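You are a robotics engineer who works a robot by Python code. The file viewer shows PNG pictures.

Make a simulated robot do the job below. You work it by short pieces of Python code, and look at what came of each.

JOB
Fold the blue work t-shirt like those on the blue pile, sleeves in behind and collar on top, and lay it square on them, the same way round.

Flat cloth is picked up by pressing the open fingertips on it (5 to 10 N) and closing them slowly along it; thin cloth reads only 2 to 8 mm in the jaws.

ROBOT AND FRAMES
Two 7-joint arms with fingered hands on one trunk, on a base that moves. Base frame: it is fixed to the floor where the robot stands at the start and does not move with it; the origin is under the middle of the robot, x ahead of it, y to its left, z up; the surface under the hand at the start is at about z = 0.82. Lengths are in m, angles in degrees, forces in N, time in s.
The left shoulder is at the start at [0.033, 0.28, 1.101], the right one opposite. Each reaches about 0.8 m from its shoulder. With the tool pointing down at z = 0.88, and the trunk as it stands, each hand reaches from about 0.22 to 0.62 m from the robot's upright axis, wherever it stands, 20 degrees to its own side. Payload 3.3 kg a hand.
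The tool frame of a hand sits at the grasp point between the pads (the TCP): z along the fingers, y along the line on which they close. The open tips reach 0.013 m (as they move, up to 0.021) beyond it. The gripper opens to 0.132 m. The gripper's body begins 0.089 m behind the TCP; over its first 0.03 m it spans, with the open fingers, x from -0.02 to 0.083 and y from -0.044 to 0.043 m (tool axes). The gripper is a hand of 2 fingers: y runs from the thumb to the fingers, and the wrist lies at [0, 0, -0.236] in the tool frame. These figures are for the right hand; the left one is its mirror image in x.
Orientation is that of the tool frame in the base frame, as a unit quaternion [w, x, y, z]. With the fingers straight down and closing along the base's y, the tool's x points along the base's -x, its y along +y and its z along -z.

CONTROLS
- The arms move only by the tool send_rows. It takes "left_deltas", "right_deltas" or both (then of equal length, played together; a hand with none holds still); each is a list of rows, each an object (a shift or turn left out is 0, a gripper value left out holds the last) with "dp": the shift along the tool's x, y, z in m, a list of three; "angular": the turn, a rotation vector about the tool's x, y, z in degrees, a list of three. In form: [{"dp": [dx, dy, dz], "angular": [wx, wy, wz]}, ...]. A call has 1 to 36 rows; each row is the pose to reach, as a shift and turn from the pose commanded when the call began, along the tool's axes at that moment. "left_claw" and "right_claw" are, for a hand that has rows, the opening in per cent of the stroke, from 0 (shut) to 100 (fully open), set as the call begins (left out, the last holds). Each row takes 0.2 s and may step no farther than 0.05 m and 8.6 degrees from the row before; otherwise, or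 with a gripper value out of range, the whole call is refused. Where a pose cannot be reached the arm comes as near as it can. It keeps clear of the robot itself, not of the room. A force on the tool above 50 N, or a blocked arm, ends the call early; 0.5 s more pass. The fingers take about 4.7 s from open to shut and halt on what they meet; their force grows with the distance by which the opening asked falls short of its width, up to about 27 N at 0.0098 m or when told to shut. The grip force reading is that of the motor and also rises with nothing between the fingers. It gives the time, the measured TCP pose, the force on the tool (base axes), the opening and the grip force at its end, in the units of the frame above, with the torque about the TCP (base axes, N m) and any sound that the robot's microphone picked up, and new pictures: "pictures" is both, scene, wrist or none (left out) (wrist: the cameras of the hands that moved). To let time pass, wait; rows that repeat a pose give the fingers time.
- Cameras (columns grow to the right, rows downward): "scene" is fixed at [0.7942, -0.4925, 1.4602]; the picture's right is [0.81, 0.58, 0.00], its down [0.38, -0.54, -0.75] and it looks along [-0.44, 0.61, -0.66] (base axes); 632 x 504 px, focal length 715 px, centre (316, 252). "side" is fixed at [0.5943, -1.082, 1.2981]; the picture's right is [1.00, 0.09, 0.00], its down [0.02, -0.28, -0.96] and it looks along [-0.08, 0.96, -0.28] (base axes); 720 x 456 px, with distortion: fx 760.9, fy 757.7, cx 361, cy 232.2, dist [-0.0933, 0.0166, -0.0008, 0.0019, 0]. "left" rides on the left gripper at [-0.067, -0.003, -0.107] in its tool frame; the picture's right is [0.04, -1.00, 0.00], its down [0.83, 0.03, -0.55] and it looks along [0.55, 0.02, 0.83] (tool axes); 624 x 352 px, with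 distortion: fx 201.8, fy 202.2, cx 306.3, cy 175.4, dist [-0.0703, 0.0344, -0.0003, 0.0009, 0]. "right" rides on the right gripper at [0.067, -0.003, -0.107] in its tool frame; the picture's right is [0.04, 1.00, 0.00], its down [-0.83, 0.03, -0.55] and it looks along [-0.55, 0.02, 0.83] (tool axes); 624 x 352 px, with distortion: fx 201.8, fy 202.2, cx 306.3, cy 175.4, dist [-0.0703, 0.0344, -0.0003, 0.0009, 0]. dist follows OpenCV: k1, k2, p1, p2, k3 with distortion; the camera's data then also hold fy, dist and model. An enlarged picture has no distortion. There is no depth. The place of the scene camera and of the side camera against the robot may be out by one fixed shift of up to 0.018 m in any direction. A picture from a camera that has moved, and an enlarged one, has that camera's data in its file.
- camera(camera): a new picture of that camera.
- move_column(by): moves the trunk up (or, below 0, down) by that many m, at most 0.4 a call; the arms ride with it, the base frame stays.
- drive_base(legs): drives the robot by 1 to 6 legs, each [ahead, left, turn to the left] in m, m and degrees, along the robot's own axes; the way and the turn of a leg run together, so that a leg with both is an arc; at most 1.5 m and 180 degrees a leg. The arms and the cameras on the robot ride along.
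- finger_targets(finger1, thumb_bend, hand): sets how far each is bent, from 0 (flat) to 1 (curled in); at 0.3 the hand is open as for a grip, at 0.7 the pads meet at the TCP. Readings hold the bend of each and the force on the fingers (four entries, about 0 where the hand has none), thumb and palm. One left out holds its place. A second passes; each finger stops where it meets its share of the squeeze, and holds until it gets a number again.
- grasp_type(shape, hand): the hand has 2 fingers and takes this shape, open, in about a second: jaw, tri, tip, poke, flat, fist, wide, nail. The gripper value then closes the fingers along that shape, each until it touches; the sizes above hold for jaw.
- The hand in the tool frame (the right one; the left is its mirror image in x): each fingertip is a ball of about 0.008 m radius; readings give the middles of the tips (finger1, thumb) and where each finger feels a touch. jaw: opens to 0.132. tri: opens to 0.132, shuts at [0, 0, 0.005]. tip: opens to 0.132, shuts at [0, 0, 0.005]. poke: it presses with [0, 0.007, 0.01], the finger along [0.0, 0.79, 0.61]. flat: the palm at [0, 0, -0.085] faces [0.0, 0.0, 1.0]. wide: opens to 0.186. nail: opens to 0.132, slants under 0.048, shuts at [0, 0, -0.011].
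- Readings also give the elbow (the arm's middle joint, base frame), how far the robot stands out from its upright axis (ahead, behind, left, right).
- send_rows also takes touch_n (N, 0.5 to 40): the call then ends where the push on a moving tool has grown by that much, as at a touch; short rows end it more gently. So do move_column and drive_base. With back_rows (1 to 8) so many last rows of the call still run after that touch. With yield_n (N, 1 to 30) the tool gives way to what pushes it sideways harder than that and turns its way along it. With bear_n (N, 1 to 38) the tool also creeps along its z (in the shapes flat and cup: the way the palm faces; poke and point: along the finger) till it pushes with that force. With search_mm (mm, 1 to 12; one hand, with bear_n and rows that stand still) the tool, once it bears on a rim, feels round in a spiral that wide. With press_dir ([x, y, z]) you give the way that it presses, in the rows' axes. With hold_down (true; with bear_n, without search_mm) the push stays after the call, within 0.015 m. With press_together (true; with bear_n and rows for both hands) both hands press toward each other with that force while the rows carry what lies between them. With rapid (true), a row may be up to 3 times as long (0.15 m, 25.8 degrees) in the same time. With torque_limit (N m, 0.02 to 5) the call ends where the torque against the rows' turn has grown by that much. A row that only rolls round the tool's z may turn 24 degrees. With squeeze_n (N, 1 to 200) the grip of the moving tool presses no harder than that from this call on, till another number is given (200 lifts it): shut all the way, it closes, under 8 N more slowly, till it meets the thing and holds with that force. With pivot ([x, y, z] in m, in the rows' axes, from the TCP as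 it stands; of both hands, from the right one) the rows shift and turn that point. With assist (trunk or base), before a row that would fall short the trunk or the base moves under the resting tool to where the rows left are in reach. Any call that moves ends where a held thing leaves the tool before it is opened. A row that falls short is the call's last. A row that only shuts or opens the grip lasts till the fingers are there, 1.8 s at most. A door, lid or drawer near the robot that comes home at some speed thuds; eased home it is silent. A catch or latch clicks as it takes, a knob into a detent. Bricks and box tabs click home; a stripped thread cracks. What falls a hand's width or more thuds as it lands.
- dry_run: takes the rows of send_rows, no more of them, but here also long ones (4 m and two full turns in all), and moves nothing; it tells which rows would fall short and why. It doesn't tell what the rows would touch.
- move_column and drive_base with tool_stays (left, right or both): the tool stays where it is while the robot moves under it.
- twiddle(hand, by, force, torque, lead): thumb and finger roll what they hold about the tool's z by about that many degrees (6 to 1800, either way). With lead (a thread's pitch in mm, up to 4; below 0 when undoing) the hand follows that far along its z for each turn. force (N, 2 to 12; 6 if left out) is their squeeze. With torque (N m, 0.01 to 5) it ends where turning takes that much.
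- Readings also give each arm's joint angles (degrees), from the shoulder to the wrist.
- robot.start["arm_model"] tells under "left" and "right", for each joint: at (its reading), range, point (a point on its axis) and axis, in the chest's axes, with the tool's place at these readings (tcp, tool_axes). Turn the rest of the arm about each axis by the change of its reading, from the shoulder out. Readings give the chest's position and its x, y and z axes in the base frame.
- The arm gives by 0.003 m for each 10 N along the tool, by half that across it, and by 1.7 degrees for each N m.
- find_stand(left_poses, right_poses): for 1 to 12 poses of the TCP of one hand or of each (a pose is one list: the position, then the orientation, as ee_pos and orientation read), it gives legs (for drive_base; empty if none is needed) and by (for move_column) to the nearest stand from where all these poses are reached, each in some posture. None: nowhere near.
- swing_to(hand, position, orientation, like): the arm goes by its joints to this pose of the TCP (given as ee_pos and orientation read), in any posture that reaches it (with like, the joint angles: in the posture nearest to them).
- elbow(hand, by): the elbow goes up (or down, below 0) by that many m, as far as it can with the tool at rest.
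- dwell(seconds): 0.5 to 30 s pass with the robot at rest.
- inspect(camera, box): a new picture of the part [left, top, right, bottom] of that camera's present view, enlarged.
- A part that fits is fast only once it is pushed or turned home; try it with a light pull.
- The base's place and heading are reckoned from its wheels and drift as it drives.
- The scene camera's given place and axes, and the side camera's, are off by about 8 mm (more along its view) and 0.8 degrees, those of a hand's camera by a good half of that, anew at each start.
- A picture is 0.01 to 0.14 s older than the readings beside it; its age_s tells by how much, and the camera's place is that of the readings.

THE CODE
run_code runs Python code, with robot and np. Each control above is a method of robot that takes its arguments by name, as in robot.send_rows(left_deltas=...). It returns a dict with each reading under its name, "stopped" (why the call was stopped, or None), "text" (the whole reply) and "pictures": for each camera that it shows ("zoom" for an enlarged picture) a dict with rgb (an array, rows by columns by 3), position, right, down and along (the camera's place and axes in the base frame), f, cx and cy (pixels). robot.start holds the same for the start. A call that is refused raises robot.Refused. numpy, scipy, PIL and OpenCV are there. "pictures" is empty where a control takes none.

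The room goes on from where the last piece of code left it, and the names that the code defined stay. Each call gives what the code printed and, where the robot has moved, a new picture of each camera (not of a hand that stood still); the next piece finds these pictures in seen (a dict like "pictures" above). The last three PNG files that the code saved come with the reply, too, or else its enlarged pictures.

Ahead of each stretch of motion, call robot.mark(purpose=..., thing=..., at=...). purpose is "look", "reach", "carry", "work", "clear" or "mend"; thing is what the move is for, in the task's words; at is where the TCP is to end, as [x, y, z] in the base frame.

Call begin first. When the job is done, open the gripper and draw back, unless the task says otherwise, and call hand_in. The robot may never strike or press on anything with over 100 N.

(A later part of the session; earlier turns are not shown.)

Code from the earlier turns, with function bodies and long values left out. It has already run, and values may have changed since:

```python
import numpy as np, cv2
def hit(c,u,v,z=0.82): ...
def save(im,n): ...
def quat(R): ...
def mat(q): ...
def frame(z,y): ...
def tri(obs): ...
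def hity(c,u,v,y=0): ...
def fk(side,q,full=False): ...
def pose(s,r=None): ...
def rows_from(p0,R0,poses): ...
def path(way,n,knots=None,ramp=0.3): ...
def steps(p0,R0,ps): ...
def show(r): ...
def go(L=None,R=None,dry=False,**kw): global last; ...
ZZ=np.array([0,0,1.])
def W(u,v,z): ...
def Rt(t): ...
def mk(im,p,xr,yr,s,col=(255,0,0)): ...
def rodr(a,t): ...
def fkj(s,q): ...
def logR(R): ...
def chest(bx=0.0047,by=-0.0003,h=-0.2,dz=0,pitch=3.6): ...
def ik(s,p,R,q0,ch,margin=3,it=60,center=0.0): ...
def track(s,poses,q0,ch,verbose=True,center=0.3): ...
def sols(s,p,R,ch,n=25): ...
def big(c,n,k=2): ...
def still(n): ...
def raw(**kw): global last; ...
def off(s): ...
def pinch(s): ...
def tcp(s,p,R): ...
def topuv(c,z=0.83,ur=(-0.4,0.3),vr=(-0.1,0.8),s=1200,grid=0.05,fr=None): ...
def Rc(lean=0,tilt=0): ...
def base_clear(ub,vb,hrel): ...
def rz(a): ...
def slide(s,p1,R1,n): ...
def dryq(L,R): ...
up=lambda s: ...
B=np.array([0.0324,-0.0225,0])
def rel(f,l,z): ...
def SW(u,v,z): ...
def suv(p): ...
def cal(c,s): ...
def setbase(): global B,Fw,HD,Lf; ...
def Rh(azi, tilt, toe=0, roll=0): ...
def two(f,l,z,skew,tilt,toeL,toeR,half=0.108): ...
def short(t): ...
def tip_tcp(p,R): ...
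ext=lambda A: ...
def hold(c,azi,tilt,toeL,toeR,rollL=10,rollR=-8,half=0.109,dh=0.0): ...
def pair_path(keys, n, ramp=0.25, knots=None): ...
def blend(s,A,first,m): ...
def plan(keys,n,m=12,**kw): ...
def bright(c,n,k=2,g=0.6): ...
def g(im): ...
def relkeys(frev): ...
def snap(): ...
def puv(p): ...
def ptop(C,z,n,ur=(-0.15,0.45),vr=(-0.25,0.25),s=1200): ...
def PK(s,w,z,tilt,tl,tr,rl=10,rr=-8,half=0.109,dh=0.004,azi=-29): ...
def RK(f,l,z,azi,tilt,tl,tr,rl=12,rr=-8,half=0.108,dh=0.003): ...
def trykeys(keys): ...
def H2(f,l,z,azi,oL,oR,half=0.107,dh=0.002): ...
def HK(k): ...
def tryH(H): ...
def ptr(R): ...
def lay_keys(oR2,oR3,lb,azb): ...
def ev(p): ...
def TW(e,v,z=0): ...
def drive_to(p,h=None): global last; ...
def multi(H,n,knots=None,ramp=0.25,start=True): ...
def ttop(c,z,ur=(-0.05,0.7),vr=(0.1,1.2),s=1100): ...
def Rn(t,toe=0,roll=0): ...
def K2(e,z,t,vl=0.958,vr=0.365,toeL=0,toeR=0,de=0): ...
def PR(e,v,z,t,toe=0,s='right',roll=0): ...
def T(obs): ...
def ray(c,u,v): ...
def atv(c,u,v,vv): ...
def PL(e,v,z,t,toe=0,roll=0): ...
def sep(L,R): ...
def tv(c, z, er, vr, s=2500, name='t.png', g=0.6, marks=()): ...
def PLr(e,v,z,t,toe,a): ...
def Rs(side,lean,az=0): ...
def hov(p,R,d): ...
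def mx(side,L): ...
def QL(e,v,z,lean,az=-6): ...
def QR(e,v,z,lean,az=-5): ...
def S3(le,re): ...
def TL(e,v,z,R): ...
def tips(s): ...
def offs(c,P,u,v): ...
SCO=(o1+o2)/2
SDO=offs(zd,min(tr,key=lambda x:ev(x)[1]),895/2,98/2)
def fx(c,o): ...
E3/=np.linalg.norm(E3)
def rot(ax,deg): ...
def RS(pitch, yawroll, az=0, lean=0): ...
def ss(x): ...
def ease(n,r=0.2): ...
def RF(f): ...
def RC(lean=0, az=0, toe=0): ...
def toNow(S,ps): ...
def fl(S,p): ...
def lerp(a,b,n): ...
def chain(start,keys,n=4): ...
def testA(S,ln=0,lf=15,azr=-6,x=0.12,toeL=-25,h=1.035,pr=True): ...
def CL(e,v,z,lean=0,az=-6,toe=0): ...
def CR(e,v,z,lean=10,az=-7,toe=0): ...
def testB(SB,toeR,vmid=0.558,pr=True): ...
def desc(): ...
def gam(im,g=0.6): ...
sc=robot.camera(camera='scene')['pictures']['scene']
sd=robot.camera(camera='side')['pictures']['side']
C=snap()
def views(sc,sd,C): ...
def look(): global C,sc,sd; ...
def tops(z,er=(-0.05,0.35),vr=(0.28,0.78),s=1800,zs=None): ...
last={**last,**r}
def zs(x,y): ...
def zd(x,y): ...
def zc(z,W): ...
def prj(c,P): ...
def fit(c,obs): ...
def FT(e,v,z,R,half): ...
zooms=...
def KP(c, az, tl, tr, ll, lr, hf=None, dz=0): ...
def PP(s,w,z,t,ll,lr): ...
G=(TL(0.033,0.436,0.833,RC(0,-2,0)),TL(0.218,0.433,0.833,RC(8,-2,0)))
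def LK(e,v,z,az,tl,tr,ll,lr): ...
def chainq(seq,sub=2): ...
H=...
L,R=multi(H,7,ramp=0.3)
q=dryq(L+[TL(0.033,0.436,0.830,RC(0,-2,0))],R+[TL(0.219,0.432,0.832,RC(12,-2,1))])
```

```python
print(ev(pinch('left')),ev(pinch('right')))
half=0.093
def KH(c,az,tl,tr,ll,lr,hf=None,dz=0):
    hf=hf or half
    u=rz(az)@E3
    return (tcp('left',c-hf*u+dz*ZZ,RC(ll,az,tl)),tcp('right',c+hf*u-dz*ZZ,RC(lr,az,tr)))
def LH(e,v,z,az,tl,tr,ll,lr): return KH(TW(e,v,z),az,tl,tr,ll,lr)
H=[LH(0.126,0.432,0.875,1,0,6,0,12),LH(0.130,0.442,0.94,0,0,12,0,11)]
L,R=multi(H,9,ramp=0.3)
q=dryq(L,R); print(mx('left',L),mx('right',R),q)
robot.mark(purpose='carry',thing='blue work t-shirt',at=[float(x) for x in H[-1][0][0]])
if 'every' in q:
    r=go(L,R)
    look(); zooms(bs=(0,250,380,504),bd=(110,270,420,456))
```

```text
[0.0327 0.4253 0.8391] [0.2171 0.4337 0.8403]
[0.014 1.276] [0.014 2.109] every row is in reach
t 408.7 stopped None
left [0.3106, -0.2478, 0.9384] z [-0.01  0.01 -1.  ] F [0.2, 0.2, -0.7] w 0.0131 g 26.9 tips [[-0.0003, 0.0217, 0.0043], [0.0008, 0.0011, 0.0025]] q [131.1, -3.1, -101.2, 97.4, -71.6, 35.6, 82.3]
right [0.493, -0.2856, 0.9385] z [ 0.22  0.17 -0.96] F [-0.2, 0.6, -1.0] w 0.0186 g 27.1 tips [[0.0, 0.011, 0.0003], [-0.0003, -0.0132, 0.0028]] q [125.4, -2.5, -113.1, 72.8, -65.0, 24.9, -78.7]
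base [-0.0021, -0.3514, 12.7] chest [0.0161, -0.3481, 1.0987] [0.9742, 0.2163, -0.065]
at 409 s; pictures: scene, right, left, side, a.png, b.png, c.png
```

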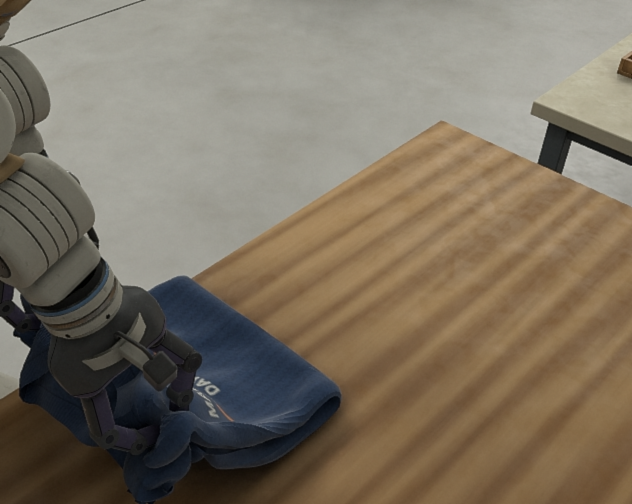

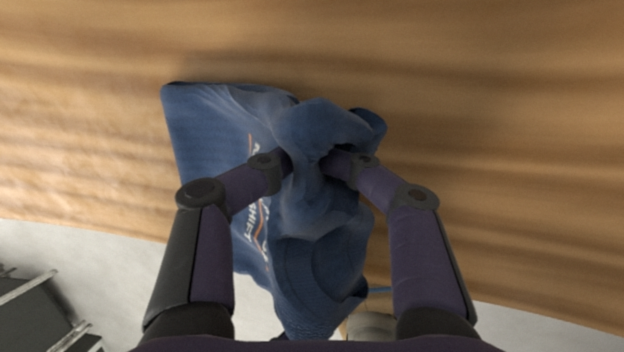

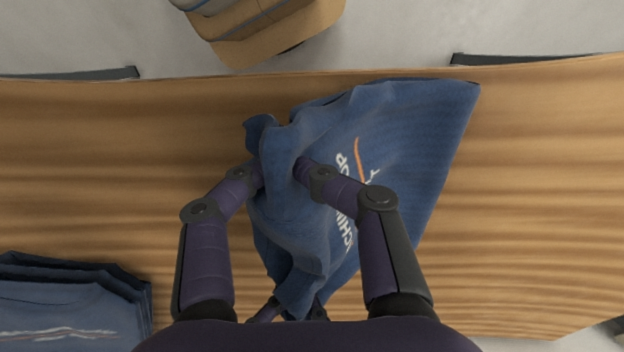

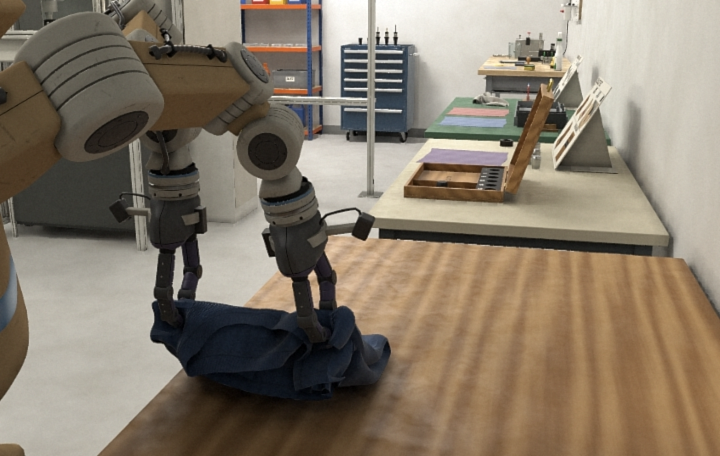

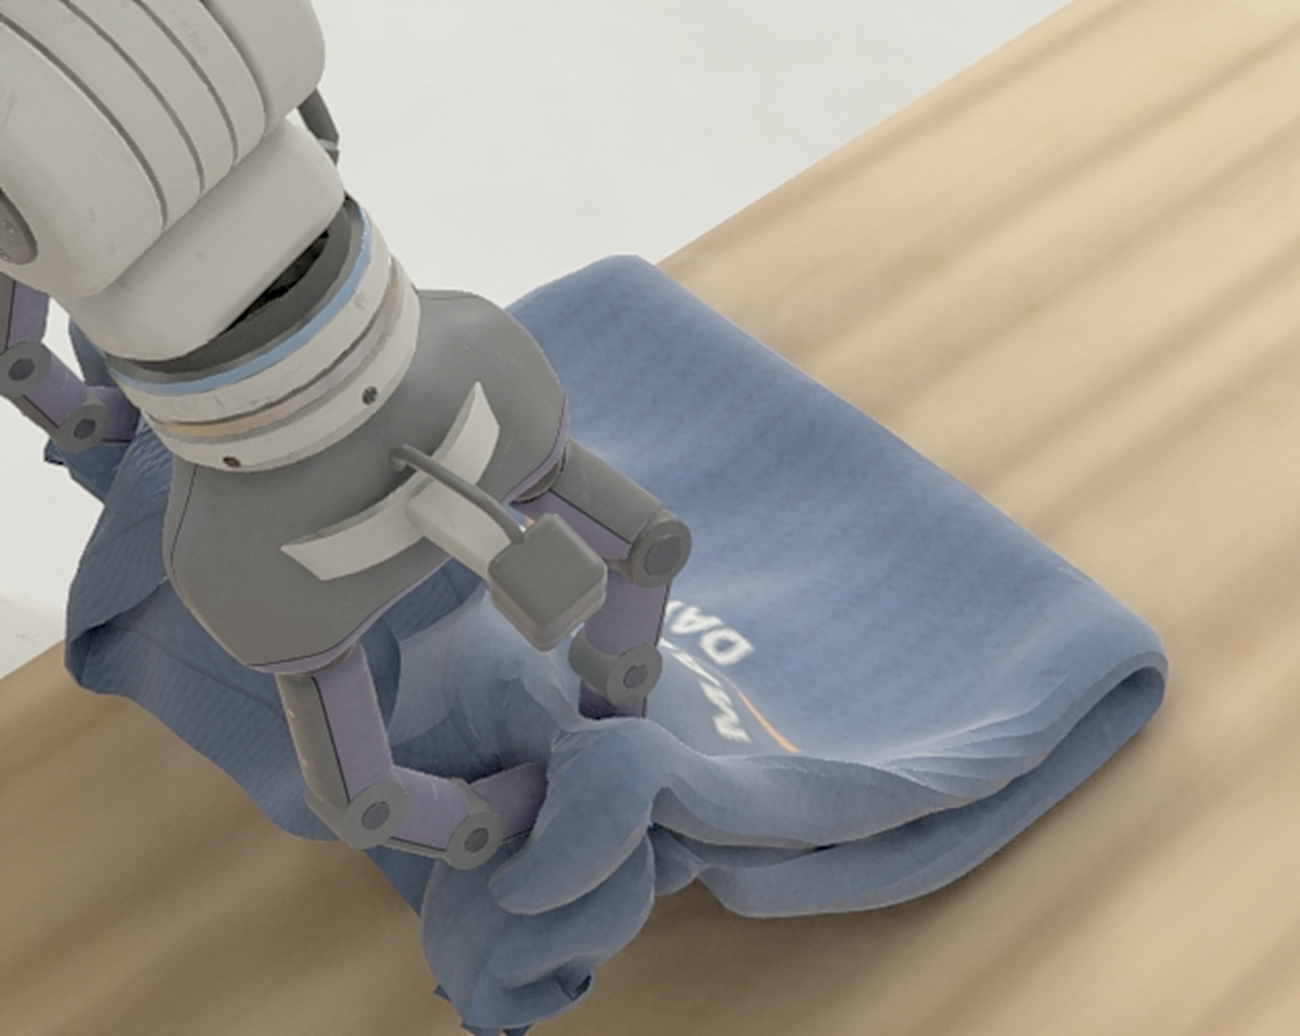

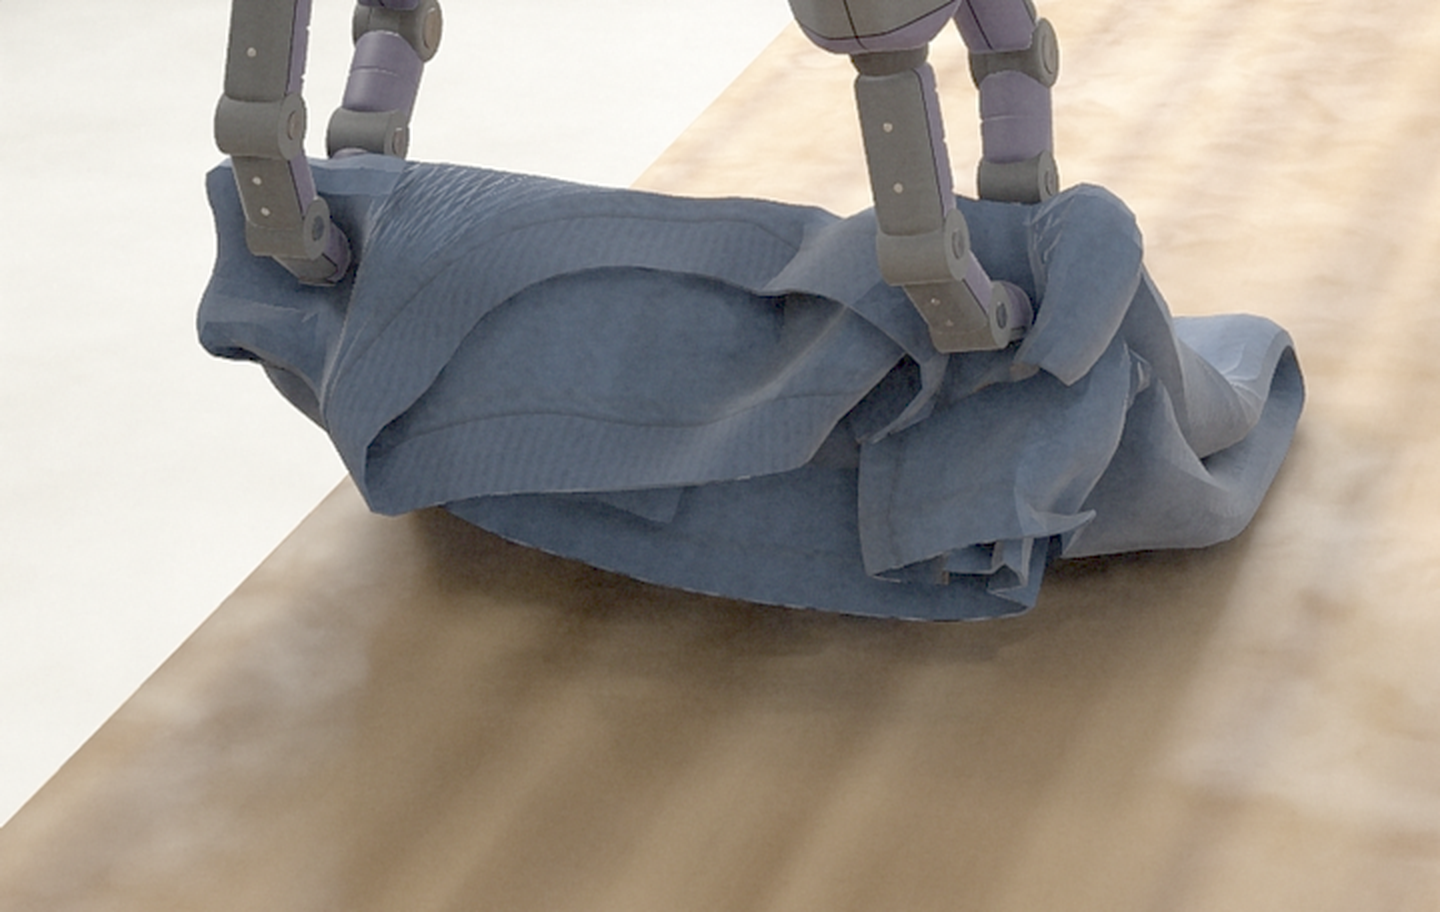

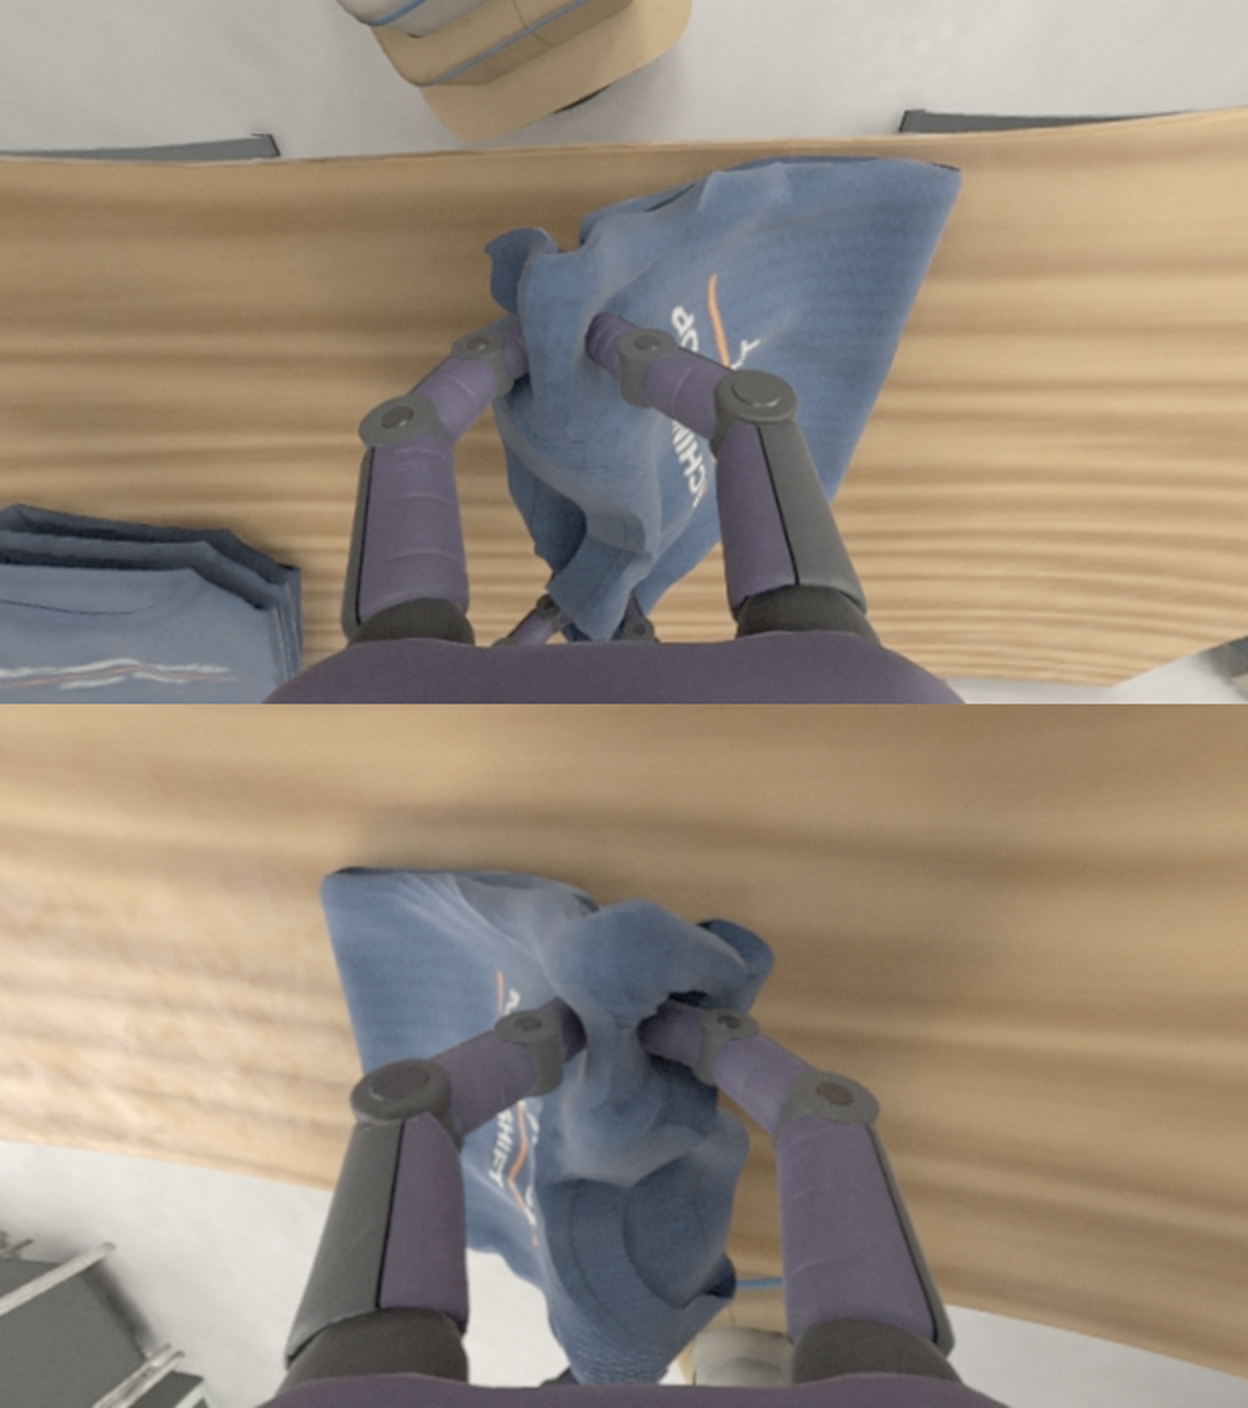

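```python
H=[LH(0.136,0.456,1.01,-2,0,17,0,9),LH(0.15,0.466,1.09,-11,8,25,2,6),LH(0.17,0.47,1.128,-40,25,34,6,-6),LH(0.181,0.472,1.14,-77.2,42,42,10,-20)]
L,R=multi(H,26,ramp=0.2)
q=dryq(L,R); print(mx('left',L),mx('right',R),q, np.round([np.linalg.norm((a[0]+a[1]@off('left'))-(b[0]+b[1]@off('right'))) for a,b in zip(L,R)],3))
robot.mark(purpose='carry',thing='blue work t-shirt',at=[float(x) for x in H[-1][0][0]])
if 'every' in q:
    r=go(L,R)
    print(ev(pinch('left')),ev(pinch('right')))
    look(); views(sc,sd,C)
```

```text
[0.023 5.744] [0.022 4.434] every row is in reach [0.186 0.186 0.186 0.186 0.186 0.186 0.187 0.188 0.188 0.187 0.185 0.183
 0.183 0.183 0.185 0.186 0.186 0.185 0.185 0.184 0.184 0.184 0.185 0.185
 0.186 0.186]
t 415.2 stopped None
left [0.4528, -0.1535, 1.1511] z [ 0.67 -0.12 -0.73] F [-0.3, 0.0, -0.6] w 0.0113 g 27.6 tips [[-0.0003, 0.0217, 0.0043], [0.0008, 0.0011, 0.0025]] q [154.9, 18.8, -112.2, 98.4, -55.9, 19.4, -12.5]
right [0.4618, -0.3416, 1.1405] z [ 0.6   0.39 -0.7 ] F [0.8, 1.2, -2.3] w 0.0177 g 27.4 tips [[0.0, 0.011, 0.0003], [0.0004, -0.012, 0.0026]] q [147.5, 21.9, -94.7, 108.6, -71.3, 9.0, 4.8]
base [-0.0021, -0.3514, 12.7] chest [0.0151, -0.3484, 1.1001] [0.9742, 0.2164, -0.0635]
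[0.1588 0.5632 1.141 ] [0.2014 0.381  1.1398]
at 416 s; pictures: scene, right, left, side, a.png, b.png, c.png
```

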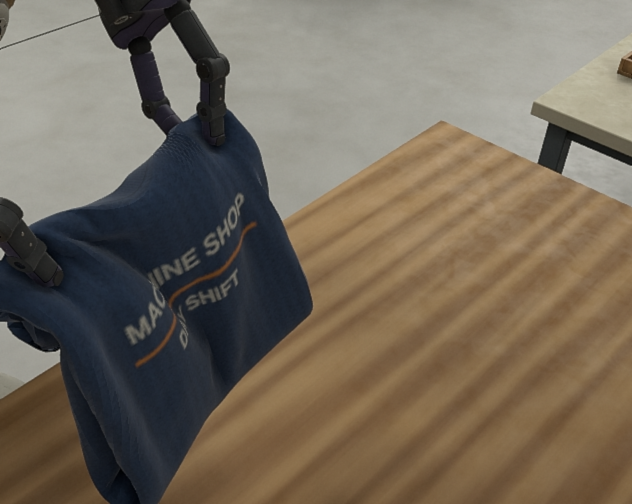

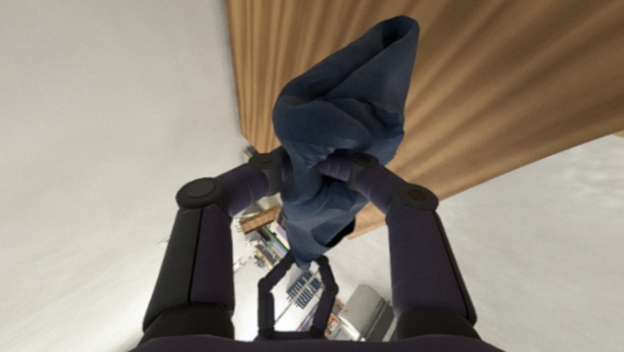

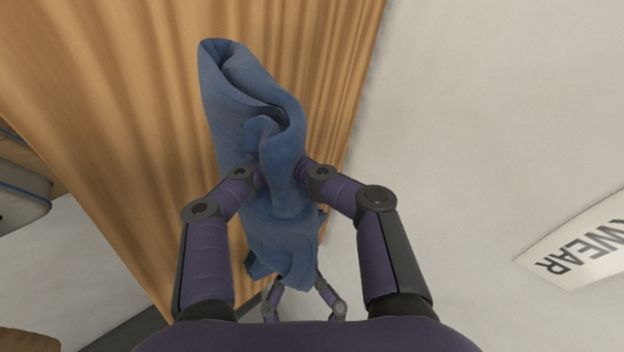

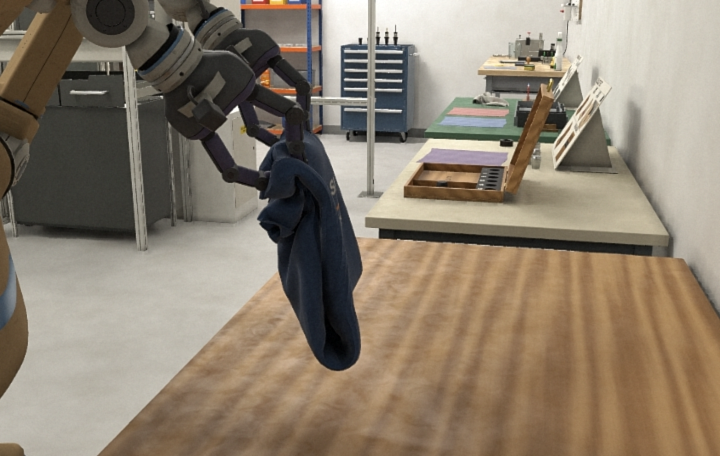

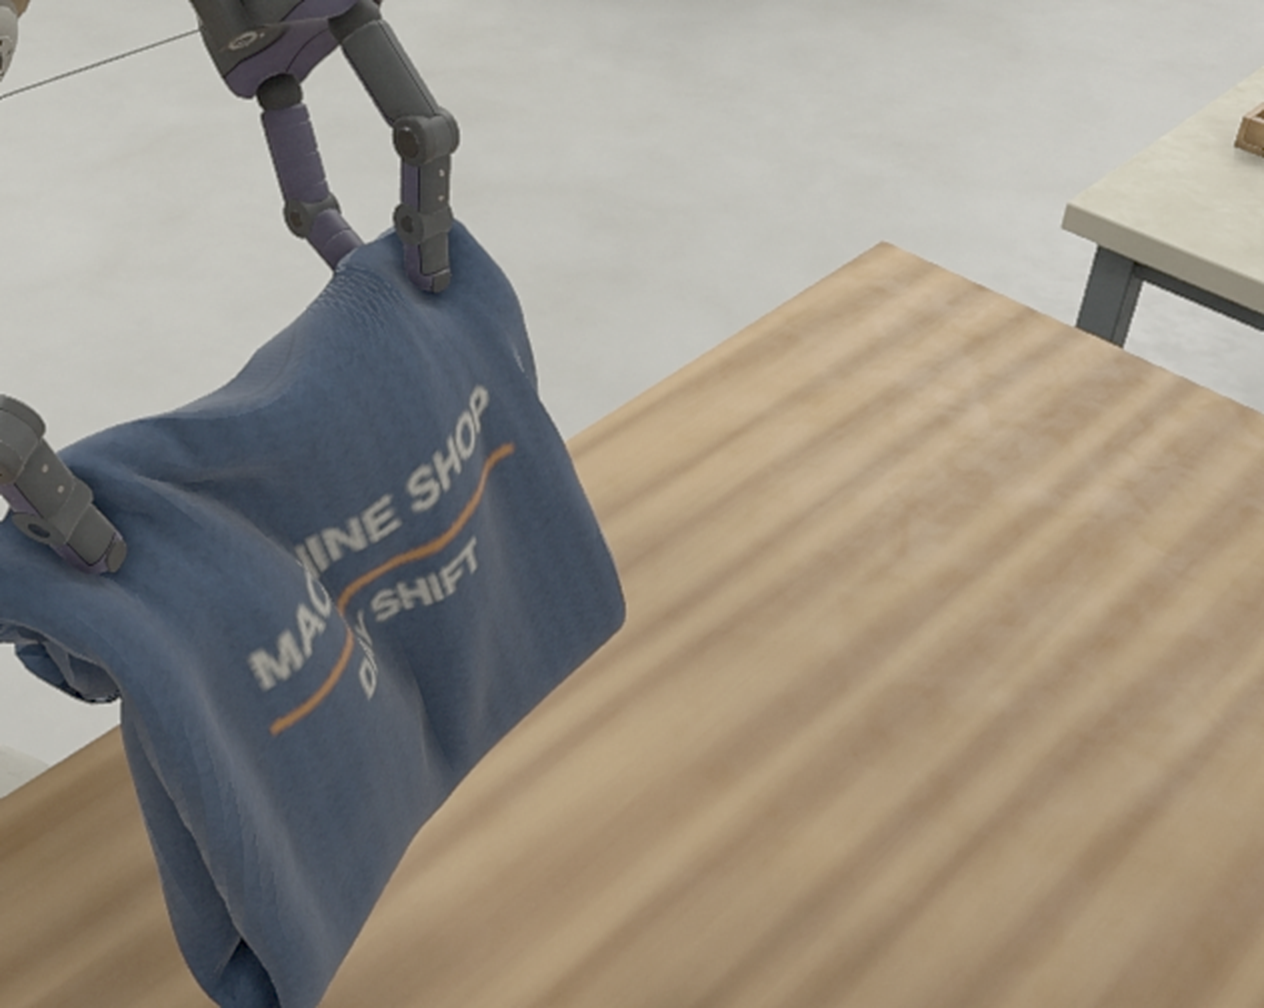

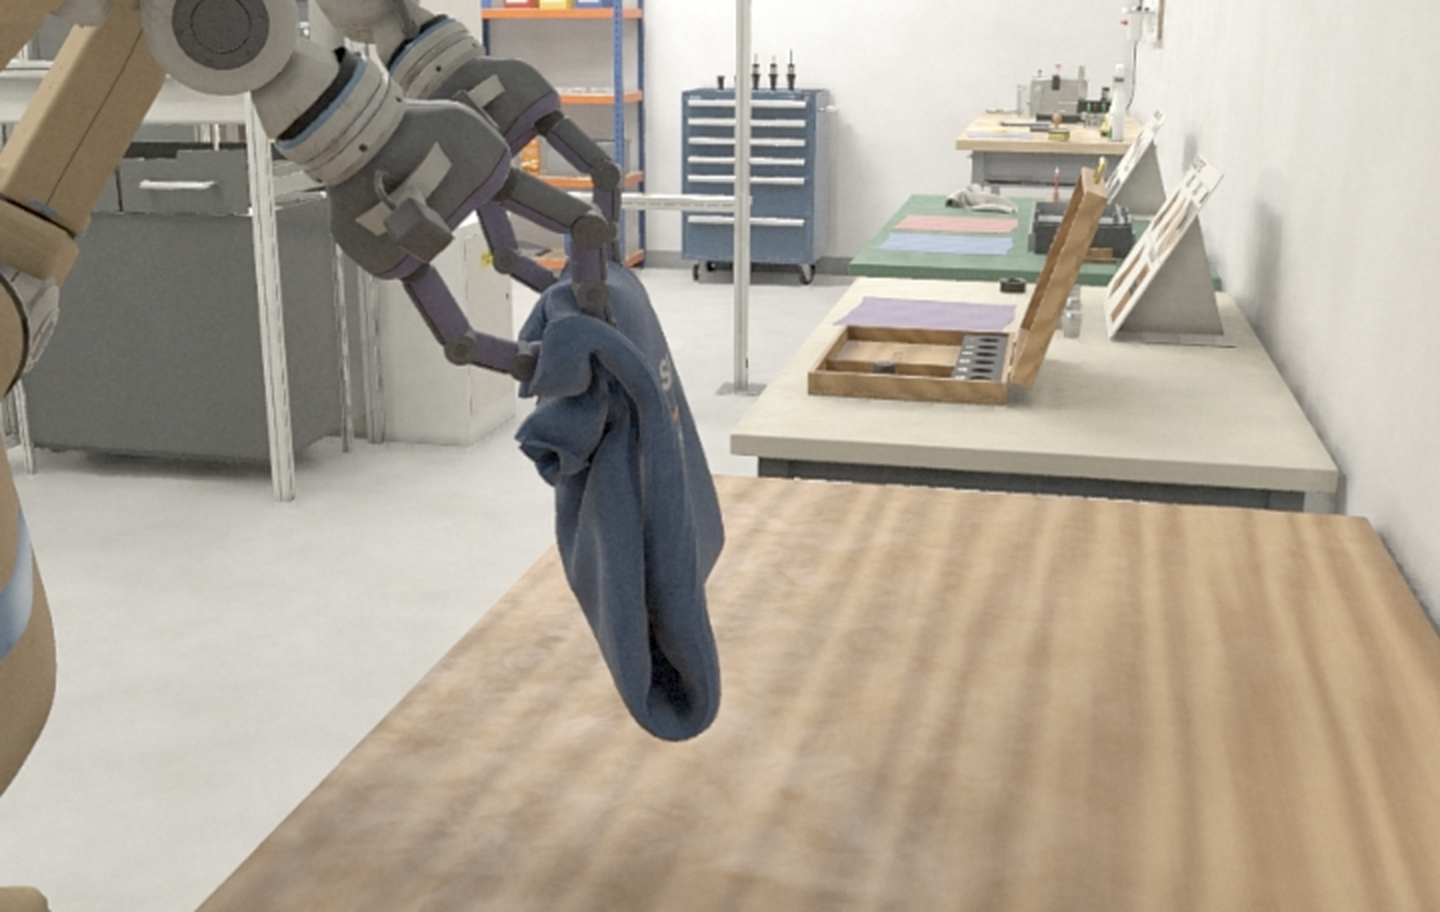

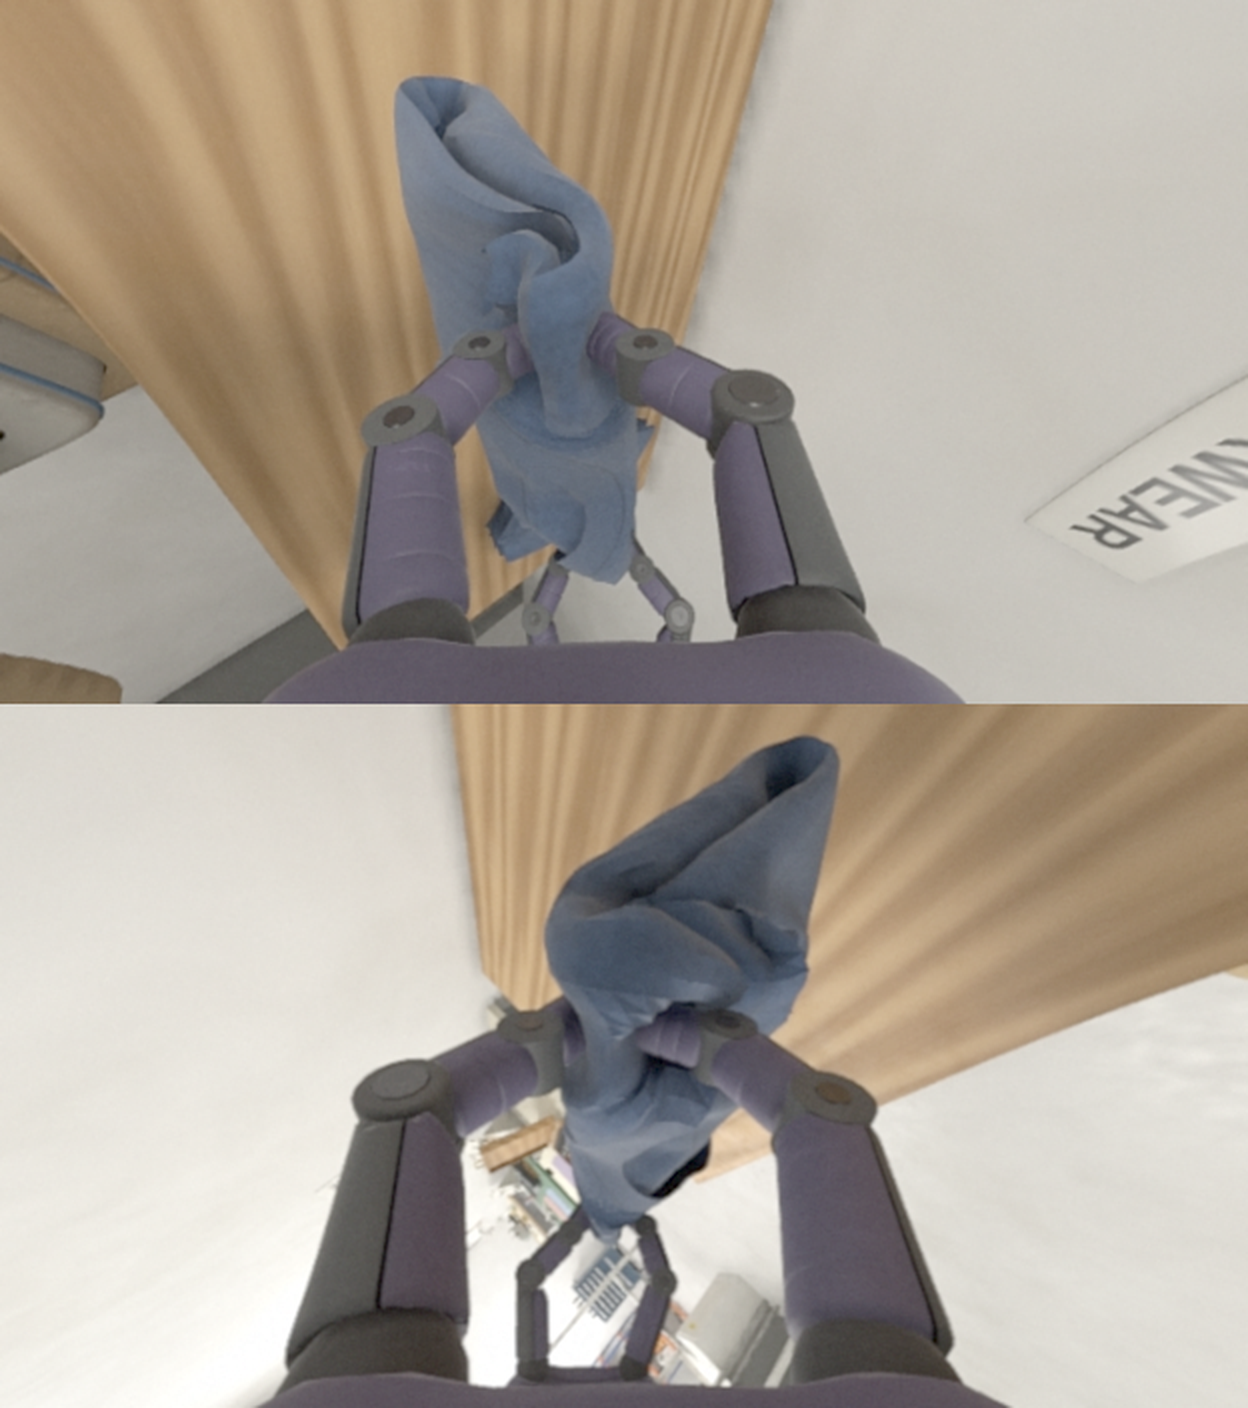

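```python
S_=fx(sc,SCO); D_=fx(sd,SDO)
cL,cR=pinch('left'),pinch('right'); cc=(cL+cR)/2; u=(cL-cR); u[2]=0; u/=np.linalg.norm(u); fw=np.cross(u,ZZ)
def relp(P): d=P-cc; return np.round([d@fw,d@u,d[2]],3)
print(fw,u)
for nm,o in [('right bottom',[(D_,336,370),(C['right'],404,17)]),('left bottom',[(S_,311,312),(C['left'],213,38)]),('left bottom side',[(D_,358,280),(C['left'],225,39)]),('right hem tail',[(D_,272,240),(C['right'],402,133)])]:
    P,res=tri(o); print(nm,relp(P),np.round(res,3))
print(last['stands out'])
```

```text
[ 0.99611823  0.08802541 -0.        ] [-0.08802541  0.99611823  0.        ]
right bottom [ 0.049 -0.118 -0.213] [0.001 0.001]
left bottom [ 0.066  0.149 -0.21 ] [0.011 0.011]
left bottom side [ 0.071  0.139 -0.206] [0. 0.]
right hem tail [-0.024 -0.075 -0.084] [0.004 0.004]
[0.5, 0.3, 0.42, 0.42]
at 416 s; pictures: none, as the robot has not moved
```

```python
print(last['left_elbow'],last['right_elbow'])
tgt=np.array([0.0626,-0.6245,0])
Q=rz(-21-HD); at=tgt+Q@(pose('left')[0]-B)
robot.mark(purpose='carry',thing='blue work t-shirt',at=[float(x) for x in at])
r=drive_to(tgt,-21)
look(); views(sc,sd,C)
ptop(C,0.868,'a.png',ur=(-0.1,0.45),vr=(-0.25,0.25),s=1600)
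```

```text
[0.097, 0.028, 1.344] [0.272, -0.663, 1.326]
leg 0.086 -0.272 -33.7
t 418.2 stopped None
left [0.5533, -0.7152, 1.1506] z [ 0.49 -0.48 -0.73] F [-0.1, -0.2, -0.3] w 0.0113 g 27.1 tips [[-0.0003, 0.0217, 0.0043], [0.0008, 0.0011, 0.0025]] q [154.9, 18.8, -112.2, 98.7, -55.8, 18.9, -12.3]
right [0.4557, -0.8763, 1.14] z [ 0.72 -0.01 -0.7 ] F [1.5, 0.4, -2.0] w 0.0173 g 27.5 tips [[0.0, 0.011, 0.0003], [0.0004, -0.012, 0.0026]] q [147.4, 22.0, -94.7, 108.7, -71.3, 9.0, 4.8]
base [0.0669, -0.6252, -21.2] chest [0.081, -0.6336, 1.1001] [0.9303, -0.3614, -0.0637]
base e,v [-0.1508  0.044   0.    ]
at 419 s; pictures: scene, right, left, side, b.png, c.png, a.png
```

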